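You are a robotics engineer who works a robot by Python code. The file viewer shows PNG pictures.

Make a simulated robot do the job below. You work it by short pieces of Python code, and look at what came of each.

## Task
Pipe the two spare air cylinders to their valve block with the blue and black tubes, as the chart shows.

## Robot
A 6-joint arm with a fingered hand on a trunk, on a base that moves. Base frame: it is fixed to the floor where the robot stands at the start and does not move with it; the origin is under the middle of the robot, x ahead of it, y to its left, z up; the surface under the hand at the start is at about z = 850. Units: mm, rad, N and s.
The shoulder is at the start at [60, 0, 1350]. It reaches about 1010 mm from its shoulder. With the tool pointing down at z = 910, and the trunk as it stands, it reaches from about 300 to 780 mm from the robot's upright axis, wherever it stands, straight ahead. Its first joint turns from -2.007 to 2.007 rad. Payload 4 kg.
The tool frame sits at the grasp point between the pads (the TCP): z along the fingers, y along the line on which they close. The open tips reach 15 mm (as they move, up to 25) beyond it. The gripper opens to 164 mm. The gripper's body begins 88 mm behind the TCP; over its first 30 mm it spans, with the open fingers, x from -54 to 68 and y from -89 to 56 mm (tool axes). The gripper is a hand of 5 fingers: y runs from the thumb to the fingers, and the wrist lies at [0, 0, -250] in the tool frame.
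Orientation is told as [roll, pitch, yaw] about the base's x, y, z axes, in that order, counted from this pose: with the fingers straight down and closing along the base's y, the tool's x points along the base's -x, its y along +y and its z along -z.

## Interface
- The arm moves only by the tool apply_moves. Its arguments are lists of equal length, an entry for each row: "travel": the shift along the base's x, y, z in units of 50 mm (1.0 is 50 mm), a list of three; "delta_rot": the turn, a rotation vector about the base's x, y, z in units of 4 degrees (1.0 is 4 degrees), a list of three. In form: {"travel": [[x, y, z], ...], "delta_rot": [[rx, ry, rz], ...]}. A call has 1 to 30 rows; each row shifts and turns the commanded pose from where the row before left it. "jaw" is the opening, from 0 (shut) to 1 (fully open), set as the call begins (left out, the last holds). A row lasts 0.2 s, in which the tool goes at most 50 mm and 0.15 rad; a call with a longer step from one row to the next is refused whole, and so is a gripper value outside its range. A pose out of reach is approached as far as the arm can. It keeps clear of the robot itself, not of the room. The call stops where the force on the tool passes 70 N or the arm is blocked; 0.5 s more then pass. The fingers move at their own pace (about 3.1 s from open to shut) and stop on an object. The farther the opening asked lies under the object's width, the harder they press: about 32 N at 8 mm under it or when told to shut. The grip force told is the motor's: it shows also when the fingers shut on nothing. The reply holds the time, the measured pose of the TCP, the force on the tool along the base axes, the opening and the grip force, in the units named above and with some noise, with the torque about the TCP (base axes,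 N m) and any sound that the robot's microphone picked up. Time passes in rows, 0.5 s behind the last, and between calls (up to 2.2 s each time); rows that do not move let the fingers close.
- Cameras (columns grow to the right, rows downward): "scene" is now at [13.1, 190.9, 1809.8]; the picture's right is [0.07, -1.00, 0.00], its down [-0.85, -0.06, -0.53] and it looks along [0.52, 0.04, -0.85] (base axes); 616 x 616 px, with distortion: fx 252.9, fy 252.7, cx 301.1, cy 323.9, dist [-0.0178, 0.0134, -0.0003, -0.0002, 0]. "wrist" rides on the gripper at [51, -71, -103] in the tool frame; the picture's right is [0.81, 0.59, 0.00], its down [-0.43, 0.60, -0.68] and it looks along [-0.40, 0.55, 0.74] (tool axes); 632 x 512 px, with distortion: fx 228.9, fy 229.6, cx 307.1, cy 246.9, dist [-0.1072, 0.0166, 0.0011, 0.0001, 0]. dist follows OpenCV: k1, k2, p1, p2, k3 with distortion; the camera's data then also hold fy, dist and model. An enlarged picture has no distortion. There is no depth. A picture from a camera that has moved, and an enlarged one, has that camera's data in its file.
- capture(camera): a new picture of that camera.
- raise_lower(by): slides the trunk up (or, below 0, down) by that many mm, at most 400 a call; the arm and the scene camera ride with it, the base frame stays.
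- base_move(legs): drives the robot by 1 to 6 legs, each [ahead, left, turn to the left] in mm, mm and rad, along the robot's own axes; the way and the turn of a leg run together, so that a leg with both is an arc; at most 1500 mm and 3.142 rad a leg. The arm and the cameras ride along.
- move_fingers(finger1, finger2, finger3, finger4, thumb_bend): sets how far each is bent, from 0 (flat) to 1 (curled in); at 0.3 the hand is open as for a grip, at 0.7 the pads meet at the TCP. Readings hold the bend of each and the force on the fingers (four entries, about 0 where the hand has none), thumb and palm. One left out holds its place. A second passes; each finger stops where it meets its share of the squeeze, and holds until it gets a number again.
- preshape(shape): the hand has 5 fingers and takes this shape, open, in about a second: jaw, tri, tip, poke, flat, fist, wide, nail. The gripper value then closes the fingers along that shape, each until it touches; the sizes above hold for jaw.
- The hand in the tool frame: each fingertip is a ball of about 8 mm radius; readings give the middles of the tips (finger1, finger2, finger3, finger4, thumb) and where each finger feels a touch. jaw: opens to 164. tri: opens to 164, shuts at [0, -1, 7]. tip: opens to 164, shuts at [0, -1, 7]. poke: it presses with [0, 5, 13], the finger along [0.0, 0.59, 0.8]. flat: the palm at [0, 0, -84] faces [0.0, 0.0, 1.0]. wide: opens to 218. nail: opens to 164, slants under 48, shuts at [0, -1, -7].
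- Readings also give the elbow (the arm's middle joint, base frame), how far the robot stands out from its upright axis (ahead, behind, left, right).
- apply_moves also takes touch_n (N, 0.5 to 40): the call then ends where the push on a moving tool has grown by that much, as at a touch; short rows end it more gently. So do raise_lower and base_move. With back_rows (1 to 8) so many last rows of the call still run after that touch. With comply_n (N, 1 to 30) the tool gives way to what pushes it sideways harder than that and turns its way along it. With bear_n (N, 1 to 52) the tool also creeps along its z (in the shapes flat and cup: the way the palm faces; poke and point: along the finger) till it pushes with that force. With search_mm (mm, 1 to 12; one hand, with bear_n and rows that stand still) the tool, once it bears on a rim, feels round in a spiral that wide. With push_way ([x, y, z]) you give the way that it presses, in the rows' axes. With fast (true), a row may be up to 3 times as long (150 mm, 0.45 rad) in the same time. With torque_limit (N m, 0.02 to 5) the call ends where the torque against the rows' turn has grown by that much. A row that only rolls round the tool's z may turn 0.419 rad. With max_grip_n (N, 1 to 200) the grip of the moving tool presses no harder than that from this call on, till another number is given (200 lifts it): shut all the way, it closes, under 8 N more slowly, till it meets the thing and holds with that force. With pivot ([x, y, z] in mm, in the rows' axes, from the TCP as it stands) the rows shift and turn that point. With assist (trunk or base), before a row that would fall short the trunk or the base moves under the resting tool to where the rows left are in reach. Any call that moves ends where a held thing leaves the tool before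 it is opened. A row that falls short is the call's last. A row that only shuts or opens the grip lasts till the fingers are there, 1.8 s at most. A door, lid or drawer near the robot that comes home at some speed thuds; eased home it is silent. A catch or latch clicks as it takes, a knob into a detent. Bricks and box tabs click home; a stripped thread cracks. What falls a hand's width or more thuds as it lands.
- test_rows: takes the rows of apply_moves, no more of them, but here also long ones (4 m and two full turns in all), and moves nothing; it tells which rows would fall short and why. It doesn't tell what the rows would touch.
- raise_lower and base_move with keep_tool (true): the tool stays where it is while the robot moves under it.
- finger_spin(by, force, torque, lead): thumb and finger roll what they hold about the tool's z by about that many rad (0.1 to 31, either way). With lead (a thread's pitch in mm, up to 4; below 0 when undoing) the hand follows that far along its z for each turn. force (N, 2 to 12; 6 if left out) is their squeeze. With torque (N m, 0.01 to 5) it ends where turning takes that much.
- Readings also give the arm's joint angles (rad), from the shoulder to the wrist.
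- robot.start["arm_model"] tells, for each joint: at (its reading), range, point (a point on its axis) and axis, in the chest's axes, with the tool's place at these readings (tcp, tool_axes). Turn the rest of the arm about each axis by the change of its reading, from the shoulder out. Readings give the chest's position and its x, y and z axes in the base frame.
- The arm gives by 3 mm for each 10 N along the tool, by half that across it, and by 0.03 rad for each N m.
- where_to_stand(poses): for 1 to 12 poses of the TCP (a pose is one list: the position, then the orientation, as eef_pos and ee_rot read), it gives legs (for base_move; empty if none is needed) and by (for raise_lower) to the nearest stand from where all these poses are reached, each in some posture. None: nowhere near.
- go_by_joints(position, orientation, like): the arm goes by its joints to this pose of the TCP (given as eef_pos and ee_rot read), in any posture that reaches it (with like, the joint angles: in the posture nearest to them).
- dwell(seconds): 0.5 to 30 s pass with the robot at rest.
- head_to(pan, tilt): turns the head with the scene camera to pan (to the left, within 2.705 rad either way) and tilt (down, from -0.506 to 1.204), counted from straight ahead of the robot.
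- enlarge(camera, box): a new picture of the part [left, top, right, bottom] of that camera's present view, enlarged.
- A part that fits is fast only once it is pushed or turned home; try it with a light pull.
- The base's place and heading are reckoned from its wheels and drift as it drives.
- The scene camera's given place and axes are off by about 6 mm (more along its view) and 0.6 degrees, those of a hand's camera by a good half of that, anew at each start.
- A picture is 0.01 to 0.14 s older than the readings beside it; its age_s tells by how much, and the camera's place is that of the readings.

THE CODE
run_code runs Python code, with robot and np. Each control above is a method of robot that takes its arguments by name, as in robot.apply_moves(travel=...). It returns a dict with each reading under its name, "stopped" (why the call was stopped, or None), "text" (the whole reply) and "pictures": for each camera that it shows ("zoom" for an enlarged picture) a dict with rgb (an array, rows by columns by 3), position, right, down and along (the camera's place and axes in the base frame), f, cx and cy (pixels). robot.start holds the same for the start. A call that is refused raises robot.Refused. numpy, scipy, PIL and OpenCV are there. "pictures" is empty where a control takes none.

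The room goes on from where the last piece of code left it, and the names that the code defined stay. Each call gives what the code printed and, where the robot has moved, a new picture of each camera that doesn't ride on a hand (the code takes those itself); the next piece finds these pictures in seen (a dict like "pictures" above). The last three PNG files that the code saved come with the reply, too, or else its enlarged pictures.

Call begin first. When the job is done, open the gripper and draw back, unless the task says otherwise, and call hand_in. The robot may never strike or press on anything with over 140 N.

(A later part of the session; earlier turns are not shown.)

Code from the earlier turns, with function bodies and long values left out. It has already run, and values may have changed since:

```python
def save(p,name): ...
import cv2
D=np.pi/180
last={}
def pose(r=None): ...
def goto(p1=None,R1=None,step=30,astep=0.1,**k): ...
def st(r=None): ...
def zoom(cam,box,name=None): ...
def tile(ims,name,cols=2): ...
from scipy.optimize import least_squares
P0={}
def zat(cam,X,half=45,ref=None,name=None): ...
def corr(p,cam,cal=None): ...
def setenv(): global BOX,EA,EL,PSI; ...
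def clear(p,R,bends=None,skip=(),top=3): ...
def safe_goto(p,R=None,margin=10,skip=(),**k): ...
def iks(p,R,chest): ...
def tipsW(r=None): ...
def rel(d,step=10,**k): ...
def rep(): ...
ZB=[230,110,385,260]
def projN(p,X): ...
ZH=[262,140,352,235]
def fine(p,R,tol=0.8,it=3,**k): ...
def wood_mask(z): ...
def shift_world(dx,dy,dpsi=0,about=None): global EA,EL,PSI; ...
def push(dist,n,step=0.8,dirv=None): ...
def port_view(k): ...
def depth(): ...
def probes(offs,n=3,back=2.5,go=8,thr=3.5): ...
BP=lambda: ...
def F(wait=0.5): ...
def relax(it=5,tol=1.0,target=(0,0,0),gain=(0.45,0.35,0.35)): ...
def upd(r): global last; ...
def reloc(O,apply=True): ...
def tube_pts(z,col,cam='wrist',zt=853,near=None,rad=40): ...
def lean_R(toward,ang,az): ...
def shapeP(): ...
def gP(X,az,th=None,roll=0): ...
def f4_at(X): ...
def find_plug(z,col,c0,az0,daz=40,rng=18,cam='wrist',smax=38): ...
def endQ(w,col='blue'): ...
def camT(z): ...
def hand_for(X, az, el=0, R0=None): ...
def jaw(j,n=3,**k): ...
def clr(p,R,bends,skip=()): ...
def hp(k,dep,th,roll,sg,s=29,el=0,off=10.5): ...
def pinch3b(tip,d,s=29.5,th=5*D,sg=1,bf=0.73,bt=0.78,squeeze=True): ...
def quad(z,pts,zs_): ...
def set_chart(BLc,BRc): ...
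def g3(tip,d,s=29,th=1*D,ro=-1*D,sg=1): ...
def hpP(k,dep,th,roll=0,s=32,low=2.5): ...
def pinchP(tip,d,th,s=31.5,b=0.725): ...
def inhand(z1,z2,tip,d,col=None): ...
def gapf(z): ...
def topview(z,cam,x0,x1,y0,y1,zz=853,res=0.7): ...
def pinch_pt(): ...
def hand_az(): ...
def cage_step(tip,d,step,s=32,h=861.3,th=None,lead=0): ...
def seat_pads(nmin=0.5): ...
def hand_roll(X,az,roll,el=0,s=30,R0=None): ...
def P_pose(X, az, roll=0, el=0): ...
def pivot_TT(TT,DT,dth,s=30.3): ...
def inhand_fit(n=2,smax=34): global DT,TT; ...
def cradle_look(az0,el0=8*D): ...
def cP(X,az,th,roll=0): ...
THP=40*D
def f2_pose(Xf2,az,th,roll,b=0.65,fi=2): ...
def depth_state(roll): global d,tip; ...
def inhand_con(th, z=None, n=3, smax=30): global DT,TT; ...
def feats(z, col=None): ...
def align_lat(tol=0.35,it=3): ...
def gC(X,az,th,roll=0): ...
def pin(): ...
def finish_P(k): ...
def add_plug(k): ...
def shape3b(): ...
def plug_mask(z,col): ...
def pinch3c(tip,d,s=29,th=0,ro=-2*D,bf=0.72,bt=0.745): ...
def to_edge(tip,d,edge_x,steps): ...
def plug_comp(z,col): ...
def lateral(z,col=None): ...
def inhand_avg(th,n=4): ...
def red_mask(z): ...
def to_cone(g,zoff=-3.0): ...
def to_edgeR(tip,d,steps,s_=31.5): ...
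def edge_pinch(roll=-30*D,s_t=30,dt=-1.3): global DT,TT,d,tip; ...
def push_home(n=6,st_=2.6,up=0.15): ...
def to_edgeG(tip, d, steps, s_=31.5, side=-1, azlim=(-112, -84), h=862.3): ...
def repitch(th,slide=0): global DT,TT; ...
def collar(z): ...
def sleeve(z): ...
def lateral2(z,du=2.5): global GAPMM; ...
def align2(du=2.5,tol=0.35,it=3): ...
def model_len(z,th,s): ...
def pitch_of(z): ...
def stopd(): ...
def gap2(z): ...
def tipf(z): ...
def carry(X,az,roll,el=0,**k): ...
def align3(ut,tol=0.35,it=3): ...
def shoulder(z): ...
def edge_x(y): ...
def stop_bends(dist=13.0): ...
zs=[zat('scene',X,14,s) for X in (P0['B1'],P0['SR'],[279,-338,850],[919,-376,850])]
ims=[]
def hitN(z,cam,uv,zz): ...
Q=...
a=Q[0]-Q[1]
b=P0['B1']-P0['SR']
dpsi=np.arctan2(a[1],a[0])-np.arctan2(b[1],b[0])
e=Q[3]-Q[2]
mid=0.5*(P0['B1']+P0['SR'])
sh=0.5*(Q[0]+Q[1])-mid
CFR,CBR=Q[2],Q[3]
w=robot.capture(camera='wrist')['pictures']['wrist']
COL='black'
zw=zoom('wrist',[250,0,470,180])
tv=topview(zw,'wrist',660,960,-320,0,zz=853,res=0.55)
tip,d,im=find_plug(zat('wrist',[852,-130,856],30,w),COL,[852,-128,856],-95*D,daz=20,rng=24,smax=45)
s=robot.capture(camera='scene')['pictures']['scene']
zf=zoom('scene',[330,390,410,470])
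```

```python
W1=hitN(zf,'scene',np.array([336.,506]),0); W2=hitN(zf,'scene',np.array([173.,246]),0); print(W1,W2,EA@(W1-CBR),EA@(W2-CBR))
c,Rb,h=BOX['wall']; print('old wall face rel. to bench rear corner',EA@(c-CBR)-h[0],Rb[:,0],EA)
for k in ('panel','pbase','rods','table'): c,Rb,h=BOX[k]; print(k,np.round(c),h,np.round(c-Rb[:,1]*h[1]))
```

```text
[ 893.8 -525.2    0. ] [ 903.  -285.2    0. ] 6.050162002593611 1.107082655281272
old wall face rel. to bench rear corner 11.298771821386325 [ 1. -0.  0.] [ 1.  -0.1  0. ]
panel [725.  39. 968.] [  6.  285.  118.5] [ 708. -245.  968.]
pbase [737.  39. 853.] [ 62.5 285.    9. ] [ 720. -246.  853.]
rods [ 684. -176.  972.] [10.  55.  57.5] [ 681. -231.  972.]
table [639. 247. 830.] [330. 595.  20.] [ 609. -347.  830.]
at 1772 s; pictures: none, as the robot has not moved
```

```python
upd(robot.move_fingers(finger2=0.65,finger4=0.65,finger1=0.6,thumb_bend=0.6))
Xc=tip-d*56; print(Xc)
for X,ro in (([830,-250,1020],-12),([845,-120,930],-12),([Xc[0],Xc[1],885],-9)):
    p1,R1=gP(X,88*D,20*D,ro*D); print(clear(p1,R1))
    r=safe_goto(p1,R1,margin=8,step=15)
    if r is None or r['stopped']: break
st(); print(last['elbow'])
w=robot.capture(camera='wrist')['pictures']['wrist']; s=robot.capture(camera='scene')['pictures']['scene']
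tile([w,zoom('wrist',[220,130,400,330]),zat('scene',[850,-150,1000],70,s)],'a.png')
```

```text
[860.7 -94.6 856. ]
[(39.9, 'wall', 'f2.0'), (51.7, 'panel', 'body'), (86.5, 'rods', 'f4.0')]
[(30.8, 'wall', 'f2.0'), (43.5, 'panel', 'body'), (51.6, 'cyl', 'body')]
[(13.8, 'wall', 'f2.0'), (23.5, 'table', 'f4.2'), (37.1, 'pbase', 'f4.1')]
pos [860.0, -92.9, 892.7] rot [-0.188, 0.33, -2.551] F [-0.5, 0.3, -0.1] op 18.8 g 0.0 ff [0.0, 0.0, 0.0, 0.1, 0.1, 0.1] q [0.089, 1.197, 0.0, 1.157, 0.126, 0.415, 1.829] 
[643.3, -440.9, 1381.7]
at 1780 s; pictures: scene, a.png
```

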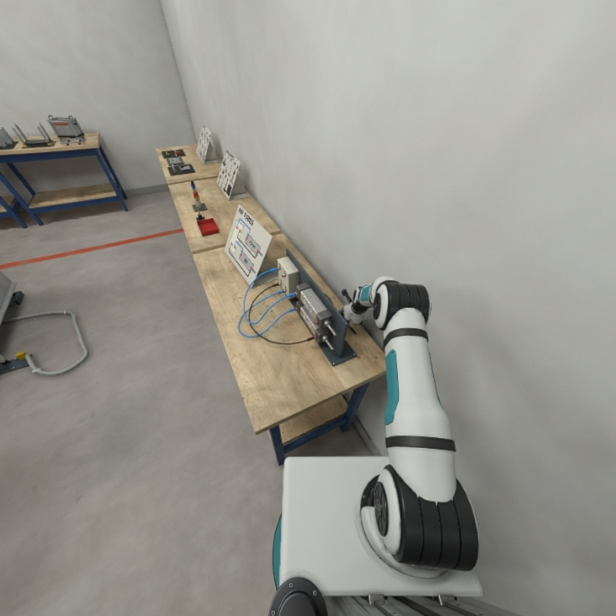

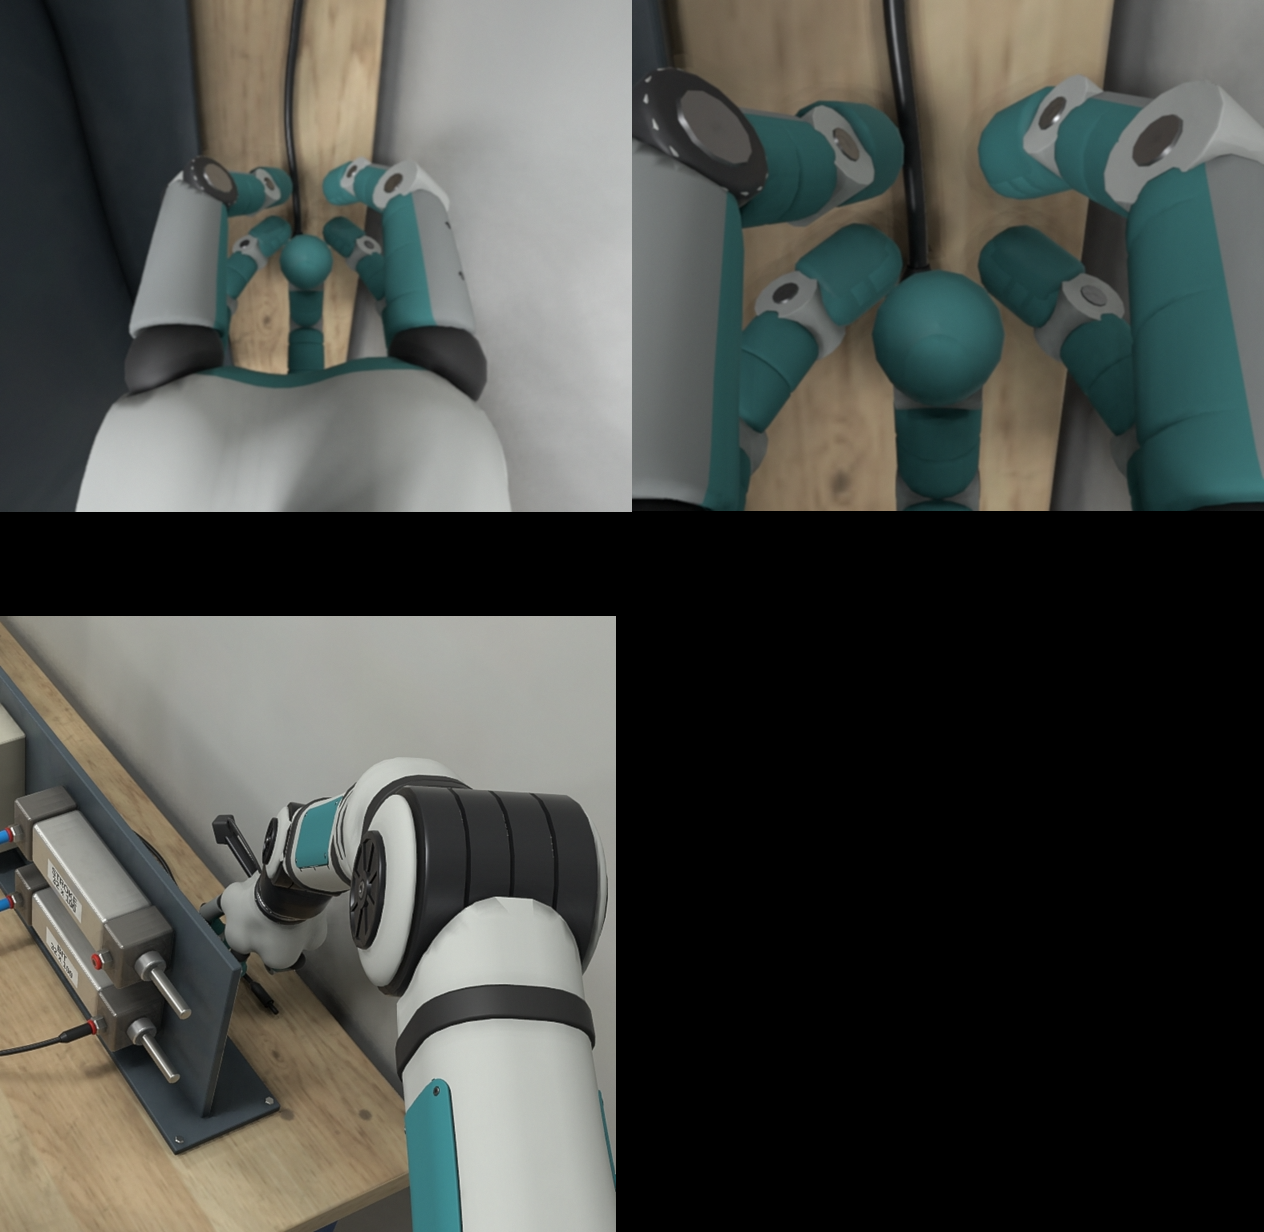

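```python
rel([-1.5,0,-14],3); z0=zoom('wrist',[220,130,400,330])
r=rel([0,0,-16],0.8,touch_n=1.5); print(r['stopped'],tipsW()[[1,3]],last['finger forces'])
rel([0,0,0.8],1); z1=zoom('wrist',ZB)
upd(robot.move_fingers(finger2=0.69,finger4=0.69)); print(tipsW()[[1,3]],last['finger forces'],last['bend'])
z2=zoom('wrist',ZB)
tile([z0,z1,z2],'a.png')
```

```text
stopped in row 14: the force on the tool changed by as much as was asked; the commanded pose now lies on the row's line, as far along as the tool got [[877.4 -98.1 866.1]
 [842.7 -96.6 860. ]] [0.0, 0.0, 0.0, 1.4, 0.1, 0.0]
[[869.5 -94.1 866.3]
 [849.8 -93.1 861.8]] [0.0, 0.0, 0.0, 0.1, 0.0, 0.0] [0.6, 0.69, 1.0, 0.69, 0.6]
at 1787 s; pictures: scene, a.png
```

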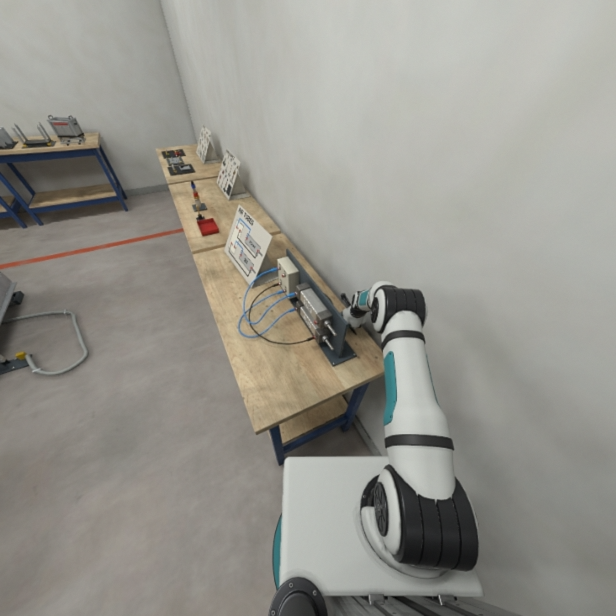

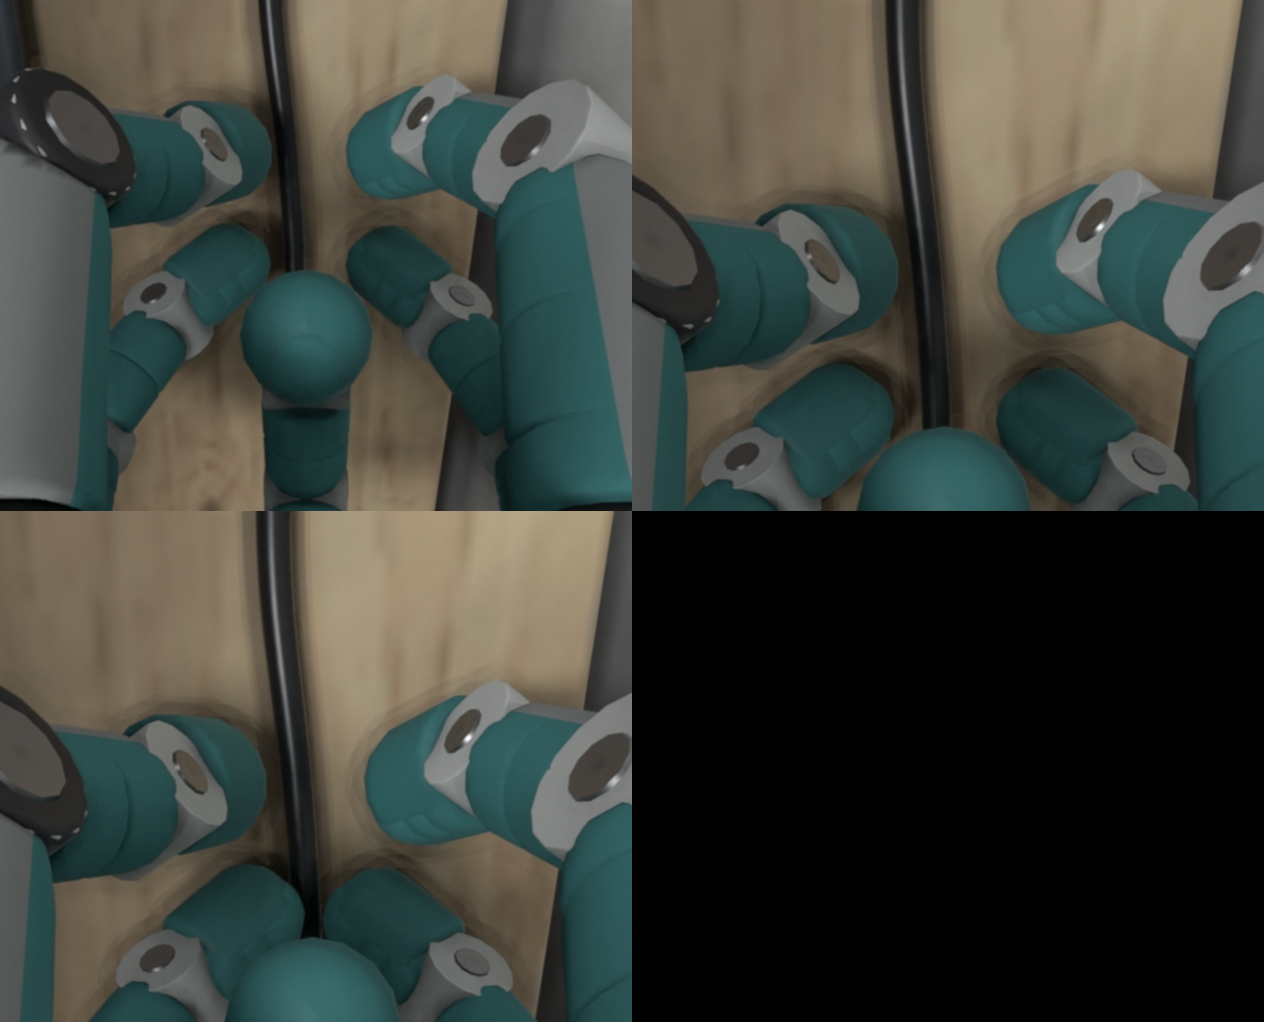

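```python
Xp=pinch_pt(); p1,R1=gC([Xp[0]-1,Xp[1],864.5],88*D,20*D,-3.5*D); print(clear(p1,R1,skip=('table',)))
goto(p1,R1,step=2,astep=0.03,touch_n=3); print(last['stopped'],tipsW()[[1,3]])
r=rel([0,0,-8],0.7,touch_n=1.2); print(r['stopped'],tipsW()[[1,3]],last['finger forces'])
rel([0,0,0.9],1)
ims=[]
for dv in ([-1,-25,0],[-6,-35,0]):
    r=rel(dv,4,touch_n=6); print(r['stopped'],tipsW()[[1,3]],last['finger forces']); s=robot.capture(camera='scene')['pictures']['scene']; ims+=[zoom('wrist',[200,40,420,280]),zat('scene',pinch_pt(),22,s)]
tile(ims,'a.png')
```

```text
[(14.1, 'wall', 'f2.0'), (33.9, 'pbase', 'f4.1'), (73.1, 'panel', 'body')]
None [[869.3 -95.7 865.6]
 [849.3 -95.1 862.8]]
stopped in row 6: the force on the tool changed by as much as was asked; the commanded pose now lies on the row's line, as far along as the tool got [[870.1 -92.3 861. ]
 [853.  -92.8 860.2]] [0.1, 0.0, 0.1, 0.3, 0.0, 0.1]
None [[ 870.1 -119.7  862.4]
 [ 853.  -120.2  861.6]] [0.1, 0.0, 0.0, 0.0, 0.0, 0.0]
None [[ 863.4 -154.9  862.4]
 [ 846.3 -155.4  861.6]] [0.0, 0.0, 0.0, 0.0, 0.0, 0.0]
at 1795 s; pictures: scene, a.png
```

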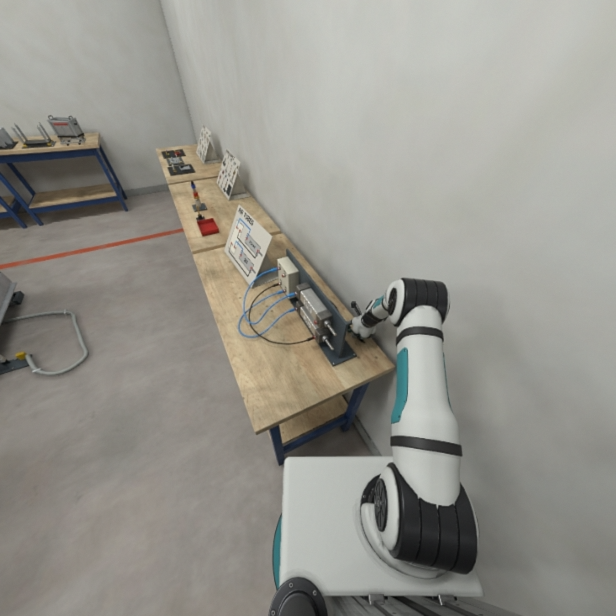

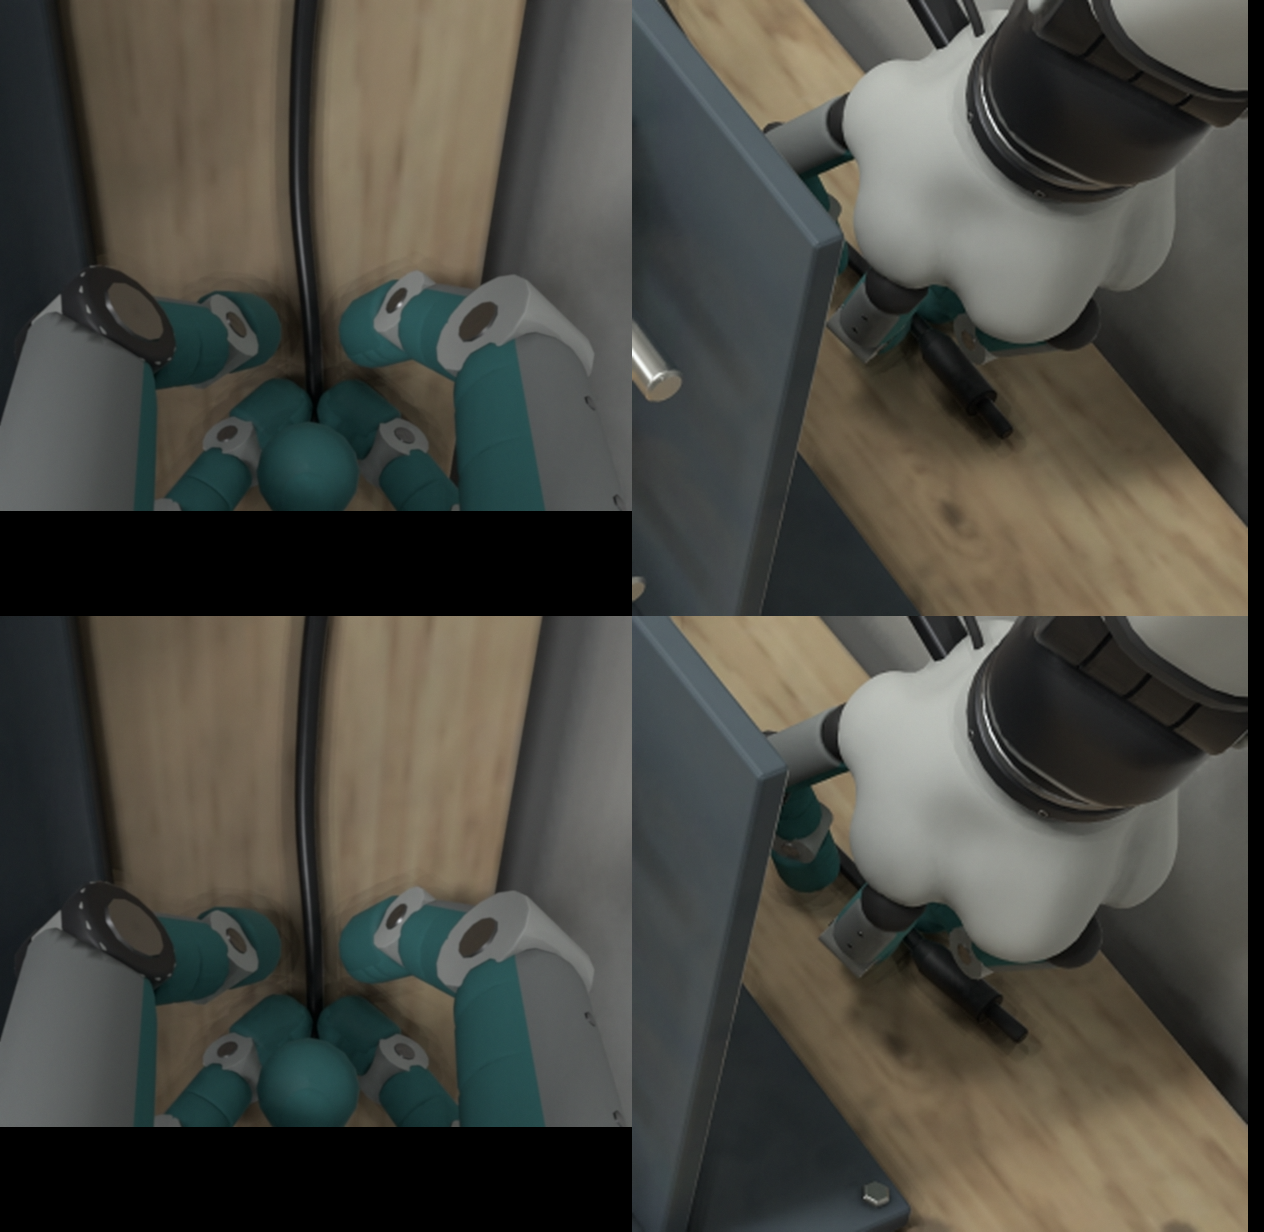

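```python
ims=[]
for dv in ([-5,-45,0],[-4,-45,0],[-4,-40,0]):
    r=rel(dv,5,touch_n=6); print(r['stopped'],tipsW()[[1,3]],last['finger forces'],clear(*pose(),skip=('table',))[:2]); s=robot.capture(camera='scene')['pictures']['scene']; ims+=[zat('scene',pinch_pt(),25,s)]
    if r['stopped']: break
tile(ims+[robot.capture(camera='wrist')['pictures']['wrist']],'a.png')
```

```text
None [[ 857.9 -198.2  861.4]
 [ 840.8 -198.7  860.6]] [0.0, 0.0, 0.1, 0.0, 0.1, 0.1] [(20.5, 'wall', 'f2.0'), (30.5, 'pbase', 'f4.1')]
None [[ 851.8 -245.4  860.7]
 [ 834.7 -245.9  859.9]] [0.1, 0.0, 0.0, 0.1, 0.0, 0.0] [(24.5, 'wall', 'f2.0'), (28.3, 'pbase', 'f4.1')]
None [[ 849.3 -285.3  863.7]
 [ 833.6 -284.5  862.4]] [0.1, 0.2, 0.0, 0.0, 0.0, 0.0] [(23.9, 'wall', 'f2.0'), (32.1, 'pbase', 'f5.2')]
at 1802 s; pictures: scene, a.png
```

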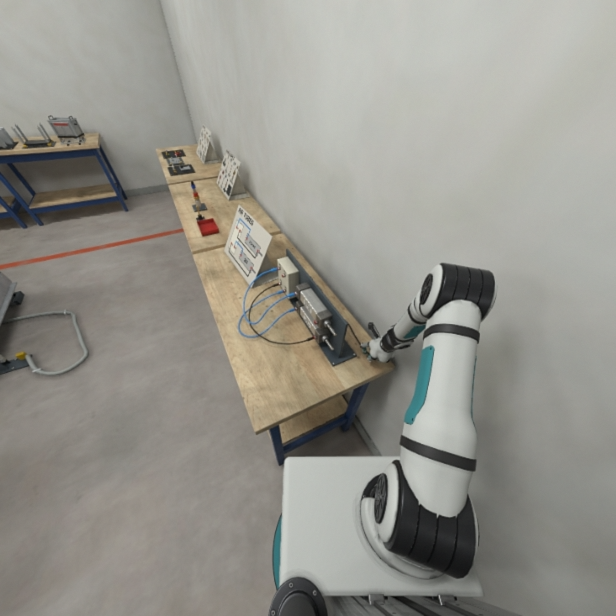

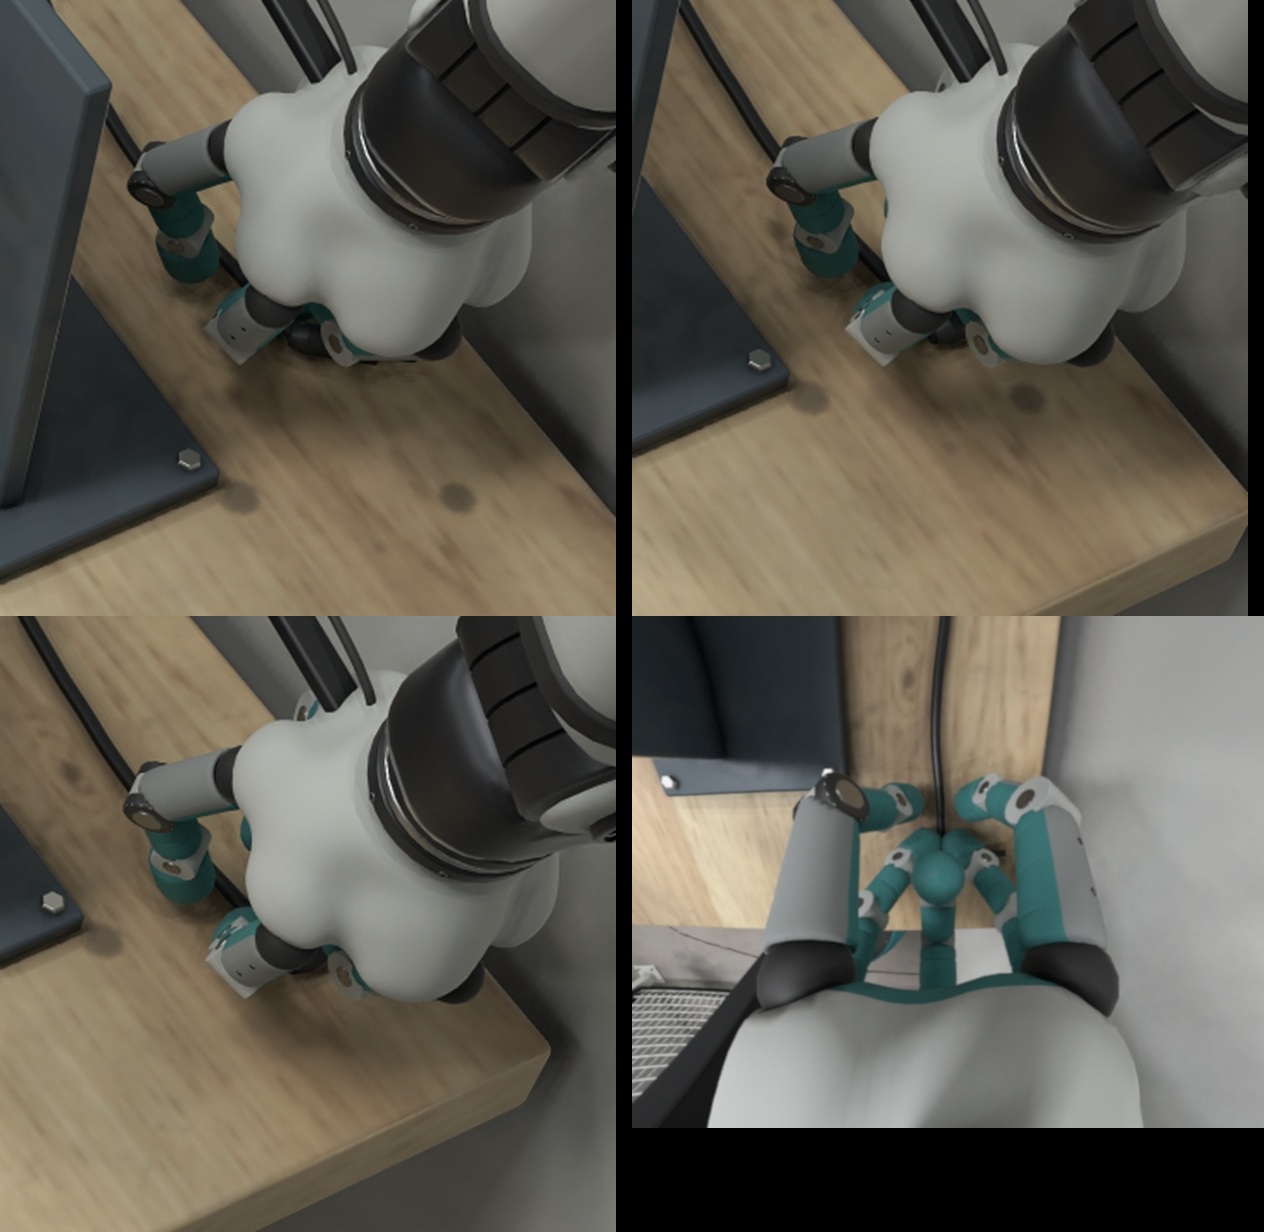

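```python
rel([0,6,0],2); upd(robot.move_fingers(finger2=0.64,finger4=0.64)); rel([-3,0,25],5)
safe_goto(*gP([815,-370,960],88*D,25*D,-8*D)); st()
w=robot.capture(camera='wrist')['pictures']['wrist']; zw=zoom('wrist',[220,20,440,200]); tv=topview(zw,'wrist',760,920,-380,-150,zz=853,res=0.37)
s=robot.capture(camera='scene')['pictures']['scene']
tile([w,zw,tv,zat('scene',[840,-250,853],35,s)],'a.png')
```

```text
pos [816.1, -370.3, 969.1] rot [-0.279, 0.364, -2.576] F [0.1, -0.2, 0.2] op 18.8 g 0.1 ff [0.0, 0.0, 0.0, 0.0, 0.0, 0.1] q [0.41, 0.604, 0.0, 2.185, 1.723, 0.244, -0.061]
at 1807 s; pictures: scene, a.png
```

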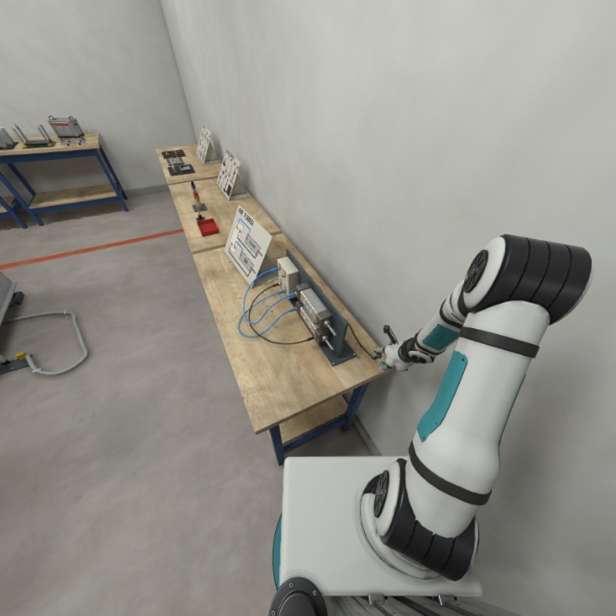

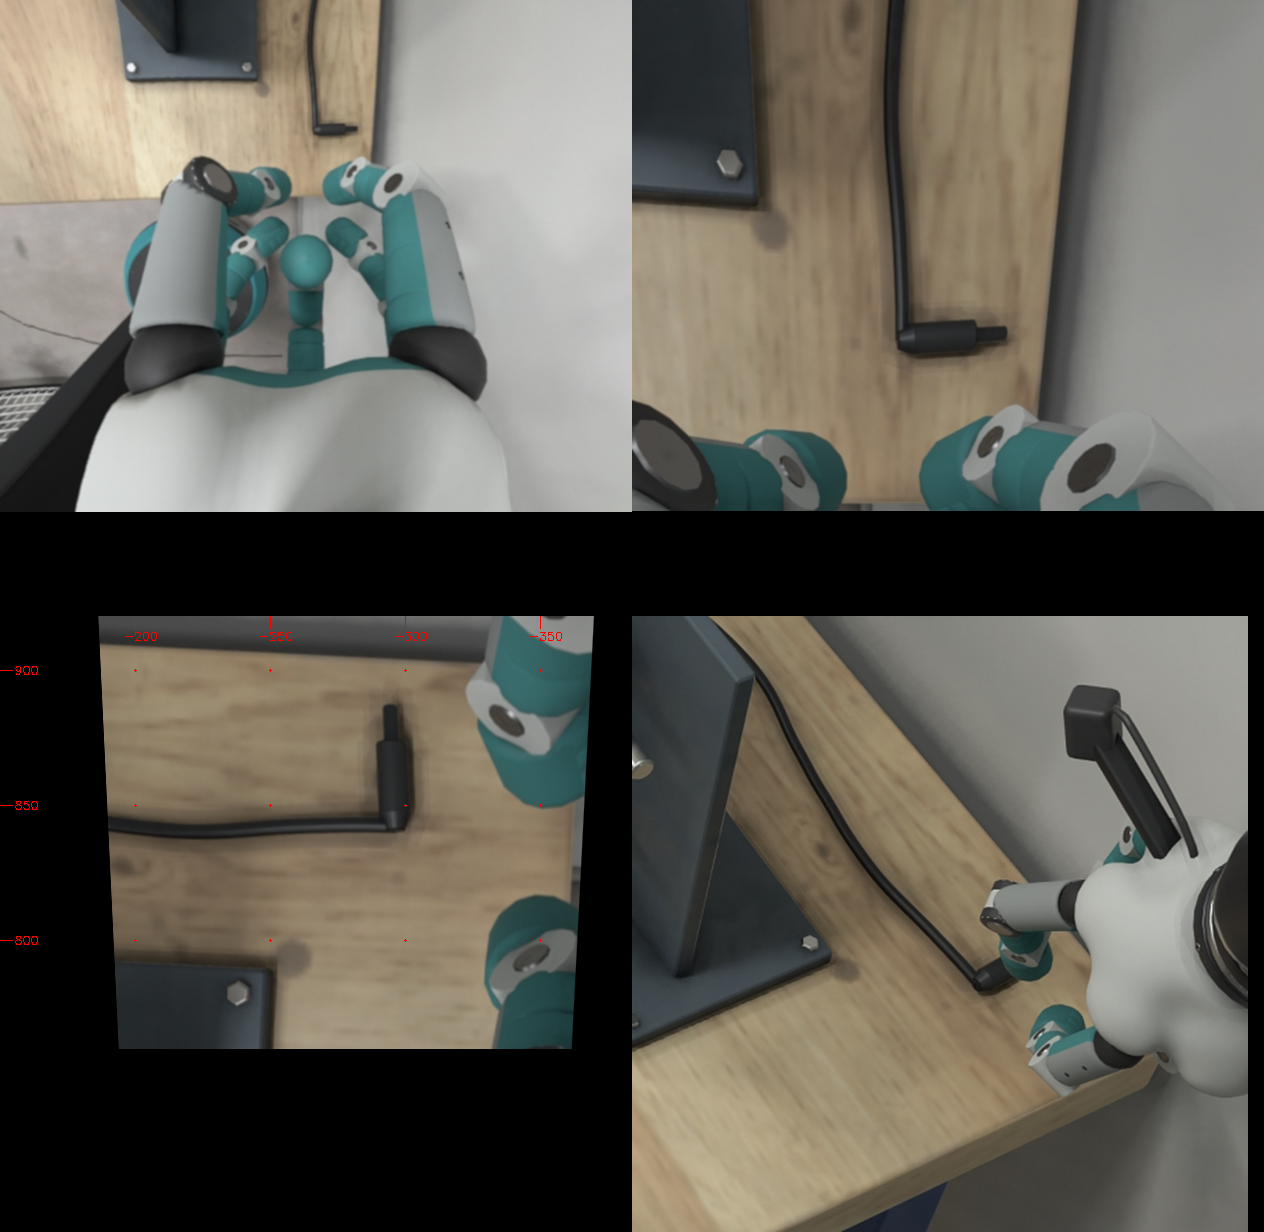

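```python
tip,d,im=find_plug(zw,COL,[861,-295,856],2*D,daz=10,rng=9,smax=38)
upd(robot.move_fingers(finger2=0.65,finger4=0.65,finger1=0.61,thumb_bend=0.61))
for X,az,th in (([720,-370,1020],100,15),([570,-300,1030],165,8),([570,-300,1030],235,8),([600,-320,1020],305,15),([760,-330,960],355,35),([850,-296,900],362,40)):
    r=safe_goto(*gP(X,az*D,th*D),step=35,astep=0.14); print(np.round(last['joint angles'],2),clear(*pose())[:2])
    if r is None or r['stopped']: break
z=zoom('wrist',ZB); tip,d,im=find_plug(z,COL,tip-d*27,2*D,daz=10,rng=9)
tile([robot.capture(camera='wrist')['pictures']['wrist'],im[0]],'a.png')
```

```text
search score 0.58 plug tip [ 885.4 -294.9  856. ] az 2.5 el -0.0 med res 0.19 n 59
[0.2 0.4 0.  2.2 0.6 0.4 1.1] [(72.8, 'panel', 'cam'), (102.0, 'rods', 'f5.1')]
[-0.2  0.4  0.   2.1  0.2  0.6  0.7] [(80.2, 'rods', 'f2.0'), (90.9, 'panel', 'body')]
[-0.2  0.5  0.   2.   0.1  0.8 -0.3] [(88.2, 'panel', 'body'), (90.5, 'rods', 'f3.0')]
[-0.3  0.5  0.   2.  -0.3  0.8 -1.3] [(60.9, 'rods', 'f4.0'), (73.1, 'panel', 'f4.0')]
[-0.1  0.7  0.   2.1 -1.3  0.6 -1.3] [(22.0, 'panel', 'f4.0'), (36.6, 'rods', 'f4.0')]
[ 0.   0.9  0.   1.9 -1.7  0.6 -1.1] [(11.7, 'panel', 'wrist'), (36.1, 'rods', 'wrist')]
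search score 0.40 plug tip [ 885.9 -295.3  856. ] az 1.7 el 0.0 med res 0.18 n 59
at 1820 s; pictures: scene, a.png
```

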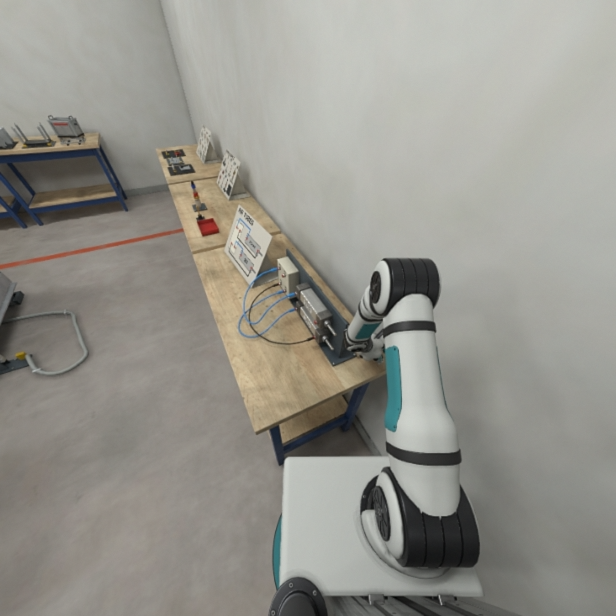

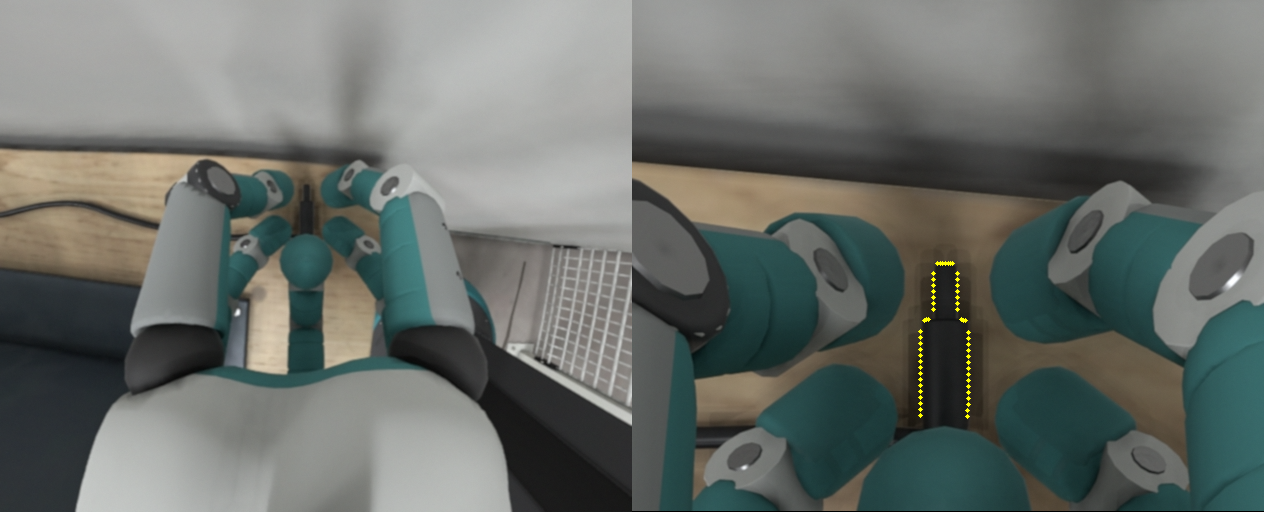

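```python
p1,R1=gP(tip-d*28.5+[0,0,16],7*D,THP); print(clear(p1,R1,skip=('table',))); fine(p1,R1,it=2)
r=rel([0,0,-14],0.8,touch_n=1.2); print(r['stopped'],tipsW()[[1,3]],last['finger forces'],last['contact_force'])
rel([0,0,0.4],1); z0=zoom('wrist',ZH)
upd(robot.move_fingers(finger2=0.668,finger4=0.668)); r=rel([0,0,-3],0.5,touch_n=0.8)
upd(robot.move_fingers(finger2=0.74,finger4=0.74)); rep(); z1=zoom('wrist',ZH); print(gap2(z1))
rel([-40,-6,1.5],6,touch_n=5); rep(); z2=zoom('wrist',ZH); print(gap2(z2))
if min(last['finger forces'][1],last['finger forces'][3])>2: rel([-40,-6,0],6,touch_n=5); rep()
z3=zoom('wrist',ZB)
tile([z0,z1,z2,z3],'a.png')
```

```text
[(22.7, 'panel', 'wrist'), (26.6, 'wall', 'f1.1'), (38.5, 'pbase', 'f4.0')]
stopped in row 18: the force on the tool changed by as much as was asked; the commanded pose now lies on the row's line, as far along as the tool got [[ 859.3 -312.8  858.6]
 [ 853.3 -279.1  858.9]] [0.1, 2.1, 0.1, 0.1, 0.1, 0.0] [0.6, -0.9, 2.9]
 tcp z 868.5 F [0.14, 0.04, 0.64] bend [0.61, 0.69, 1.0, 0.7, 0.61] ff [0.0, 6.3, 0.0, 6.4, 0.0, 0.1] P [ 861.4 -306.5  863.4] [ 858.3 -288.4  863.4] d 18.3 [None, array([ 861.2, -300.9,  859.6]), None, array([ 859.7, -292.3,  860.4]), None]
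15.7
 tcp z 869.3 F None bend [0.61, 0.7, 1.0, 0.71, 0.61] ff [0.1, 5.6, 0.0, 5.6, 0.0, 0.0] P [ 819.9 -310.6  864. ] [ 816.5 -293.4  864.2] d 17.5 [None, array([ 820.4, -306.2,  858.5]), None, array([ 818.1, -297.2,  859.2]), None]
6.2
 tcp z 869.7 F None bend [0.61, 0.7, 1.0, 0.71, 0.61] ff [0.1, 5.0, 0.0, 5.2, 0.1, 0.0] P [ 778.7 -316.6  864.9] [ 777.  -302.3  864.9] d 14.4 [None, array([ 780.1, -314.2,  859.8]), None, array([ 778.5, -304.3,  859.3]), None]
at 1834 s; pictures: scene, a.png
```

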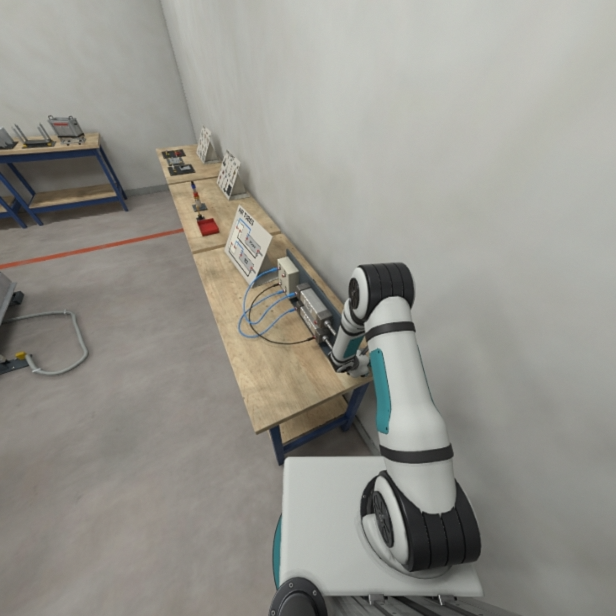

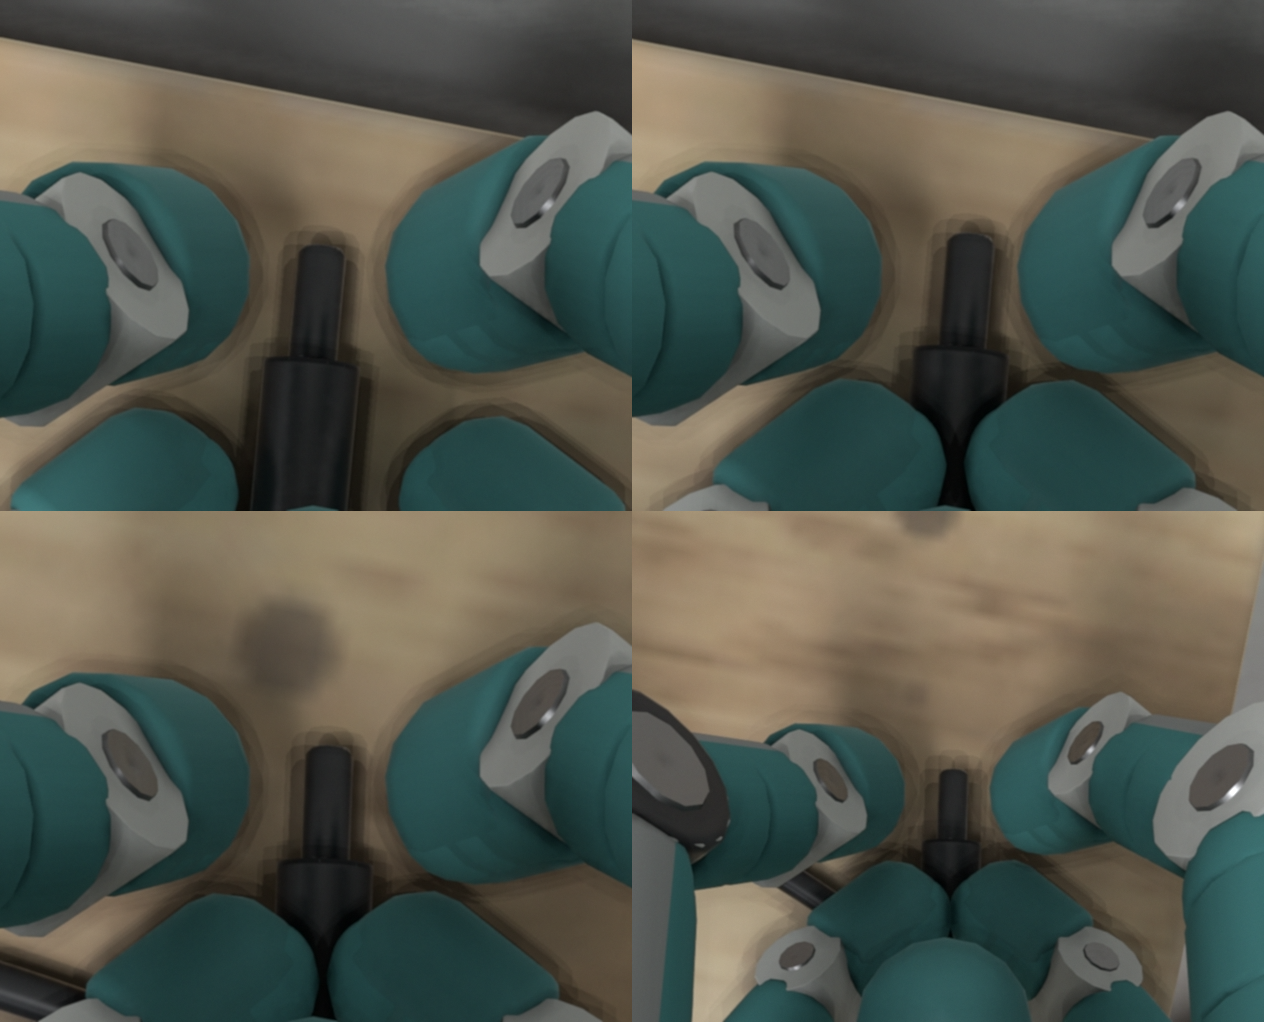

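```python
upd(robot.move_fingers(finger2=0.63,finger4=0.63)); rel([0,0,25],5)
p1,R1=f2_pose([790,-300,892],5*D,35*D,25*D,b=0.63,fi=2); print(clear(p1,R1)); ch=(np.array(last['chest position']),np.array(last['chest axes']).T); print(np.round(iks(p1,R1,ch),2),last['joint angles'])
z=zoom('wrist',[200,110,420,290]); tip,d,im=find_plug(z,COL,[780,-309,856],5*D,daz=25,rng=12)
s=robot.capture(camera='scene')['pictures']['scene']
tile([im[0],topview(z,'wrist',720,860,-370,-220,res=0.28)],'a.png')
```

```text
[(19.6, 'panel', 'f4.0'), (34.0, 'table', 'f2.2'), (41.2, 'pbase', 'f4.2')]
[[ 0.   0.9  2.1 -2.6  0.6 -0.1]] [-0.112, 0.918, 0.0, 2.019, -1.845, 0.618, -0.93]
search score 0.53 plug tip [ 807.9 -313.   856. ] az -9.9 el -0.0 med res 0.19 n 55
at 1837 s; pictures: scene, a.png
```

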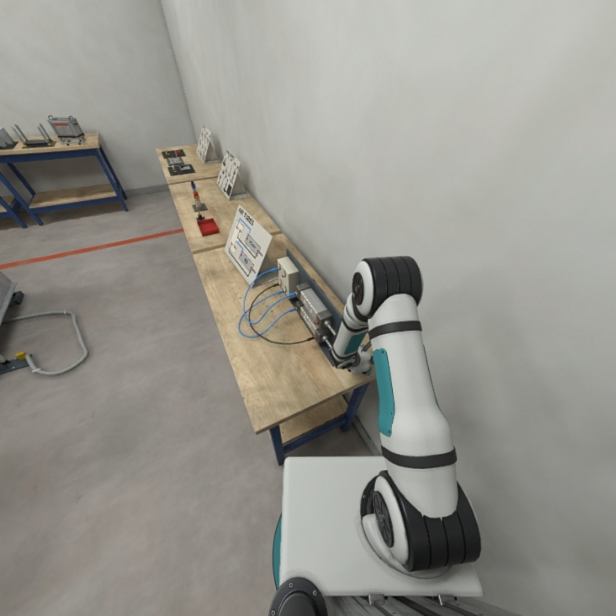

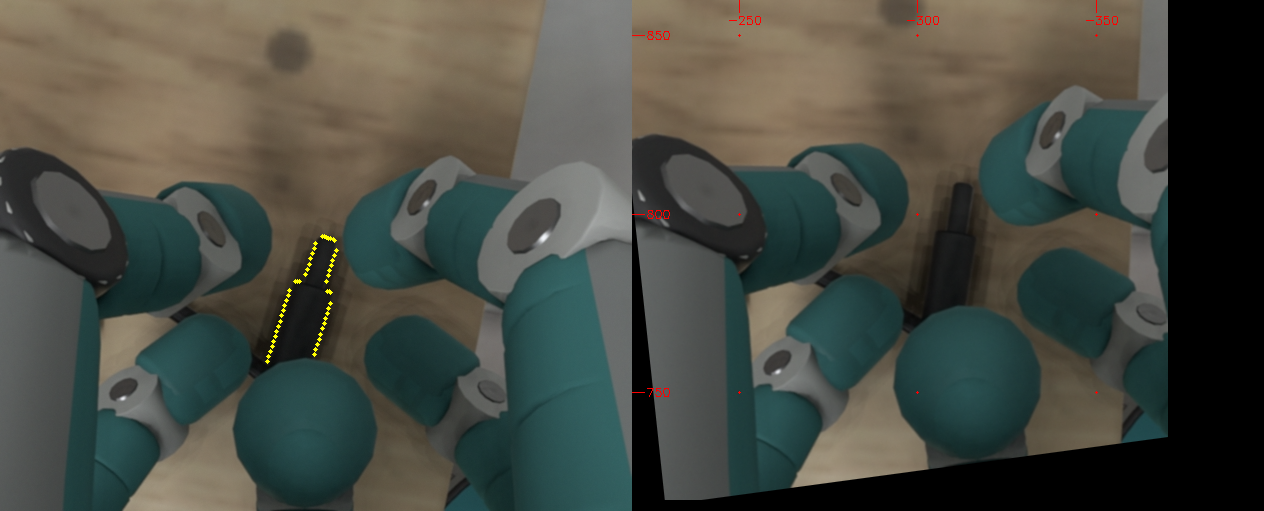

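```python
C=tip-d*46; a0=np.arctan2(d[1],d[0])
def arcpt(a,off=12.7,r=29): return np.array([C[0]+r*np.cos(a)-off*np.sin(a),C[1]+r*np.sin(a)+off*np.cos(a),861.8])
p1,R1=f2_pose(arcpt(a0,15.5),-8*D,28*D,23*D,b=0.63,fi=2)
print(clear(p1,R1,skip=('table',)),np.round(iks(p1,R1,ch),2)); print(np.round(p1+np.array(last['fingertips'])@R1.T))
for a in (-60,-135):
    p2,_=f2_pose(arcpt(a*D),-8*D,28*D,23*D,b=0.63,fi=2); print(clear(p2,R1,skip=('table',)),np.round(iks(p2,R1,ch),2))
if safe_goto(p1+[0,0,22],R1,margin=6,step=8,astep=0.06) is not None:
    fine(p1+[0,0,14],R1,it=2); r=rel([0,0,-20],1.0,touch_n=1.2); print(r['stopped'],np.round(tipsW()),last['finger forces']); rel([0,0,1.5],1.5)
s=robot.capture(camera='scene')['pictures']['scene']
tile([zoom('wrist',[200,110,420,290]),zat('scene',C,25,s)],'a.png')
```

```text
[(14.2, 'panel', 'body'), (16.2, 'pbase', 'f4.2'), (37.3, 'rods', 'body')] [[ 0.   0.9  2.  -2.4  0.5 -0.2]
 [ 0.   0.9  2.   0.8 -0.5  3. ]]
[[ 819. -299.  876.]
 [ 794. -295.  863.]
 [ 792. -299.  926.]
 [ 800. -257.  879.]
 [ 823. -269.  889.]]
[(30.6, 'pbase', 'f4.2'), (37.9, 'panel', 'f4.0'), (60.4, 'rods', 'body')] [[ 0.   0.9  2.1 -2.5  0.5 -0.1]]
[(26.6, 'panel', 'f4.0'), (40.2, 'pbase', 'f4.2'), (50.4, 'rods', 'f4.0')] [[-0.   0.9  2.1 -2.5  0.5  0. ]]
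stopped in row 11: the force on the tool changed by as much as was asked; the commanded pose now lies on the row's line, as far along as the tool got [[ 820. -297.  881.]
 [ 795. -294.  867.]
 [ 793. -298.  932.]
 [ 801. -255.  884.]
 [ 824. -268.  894.]] [0.1, 2.1, 0.0, 0.0, 0.0, 0.1]
at 1844 s; pictures: scene, a.png
```

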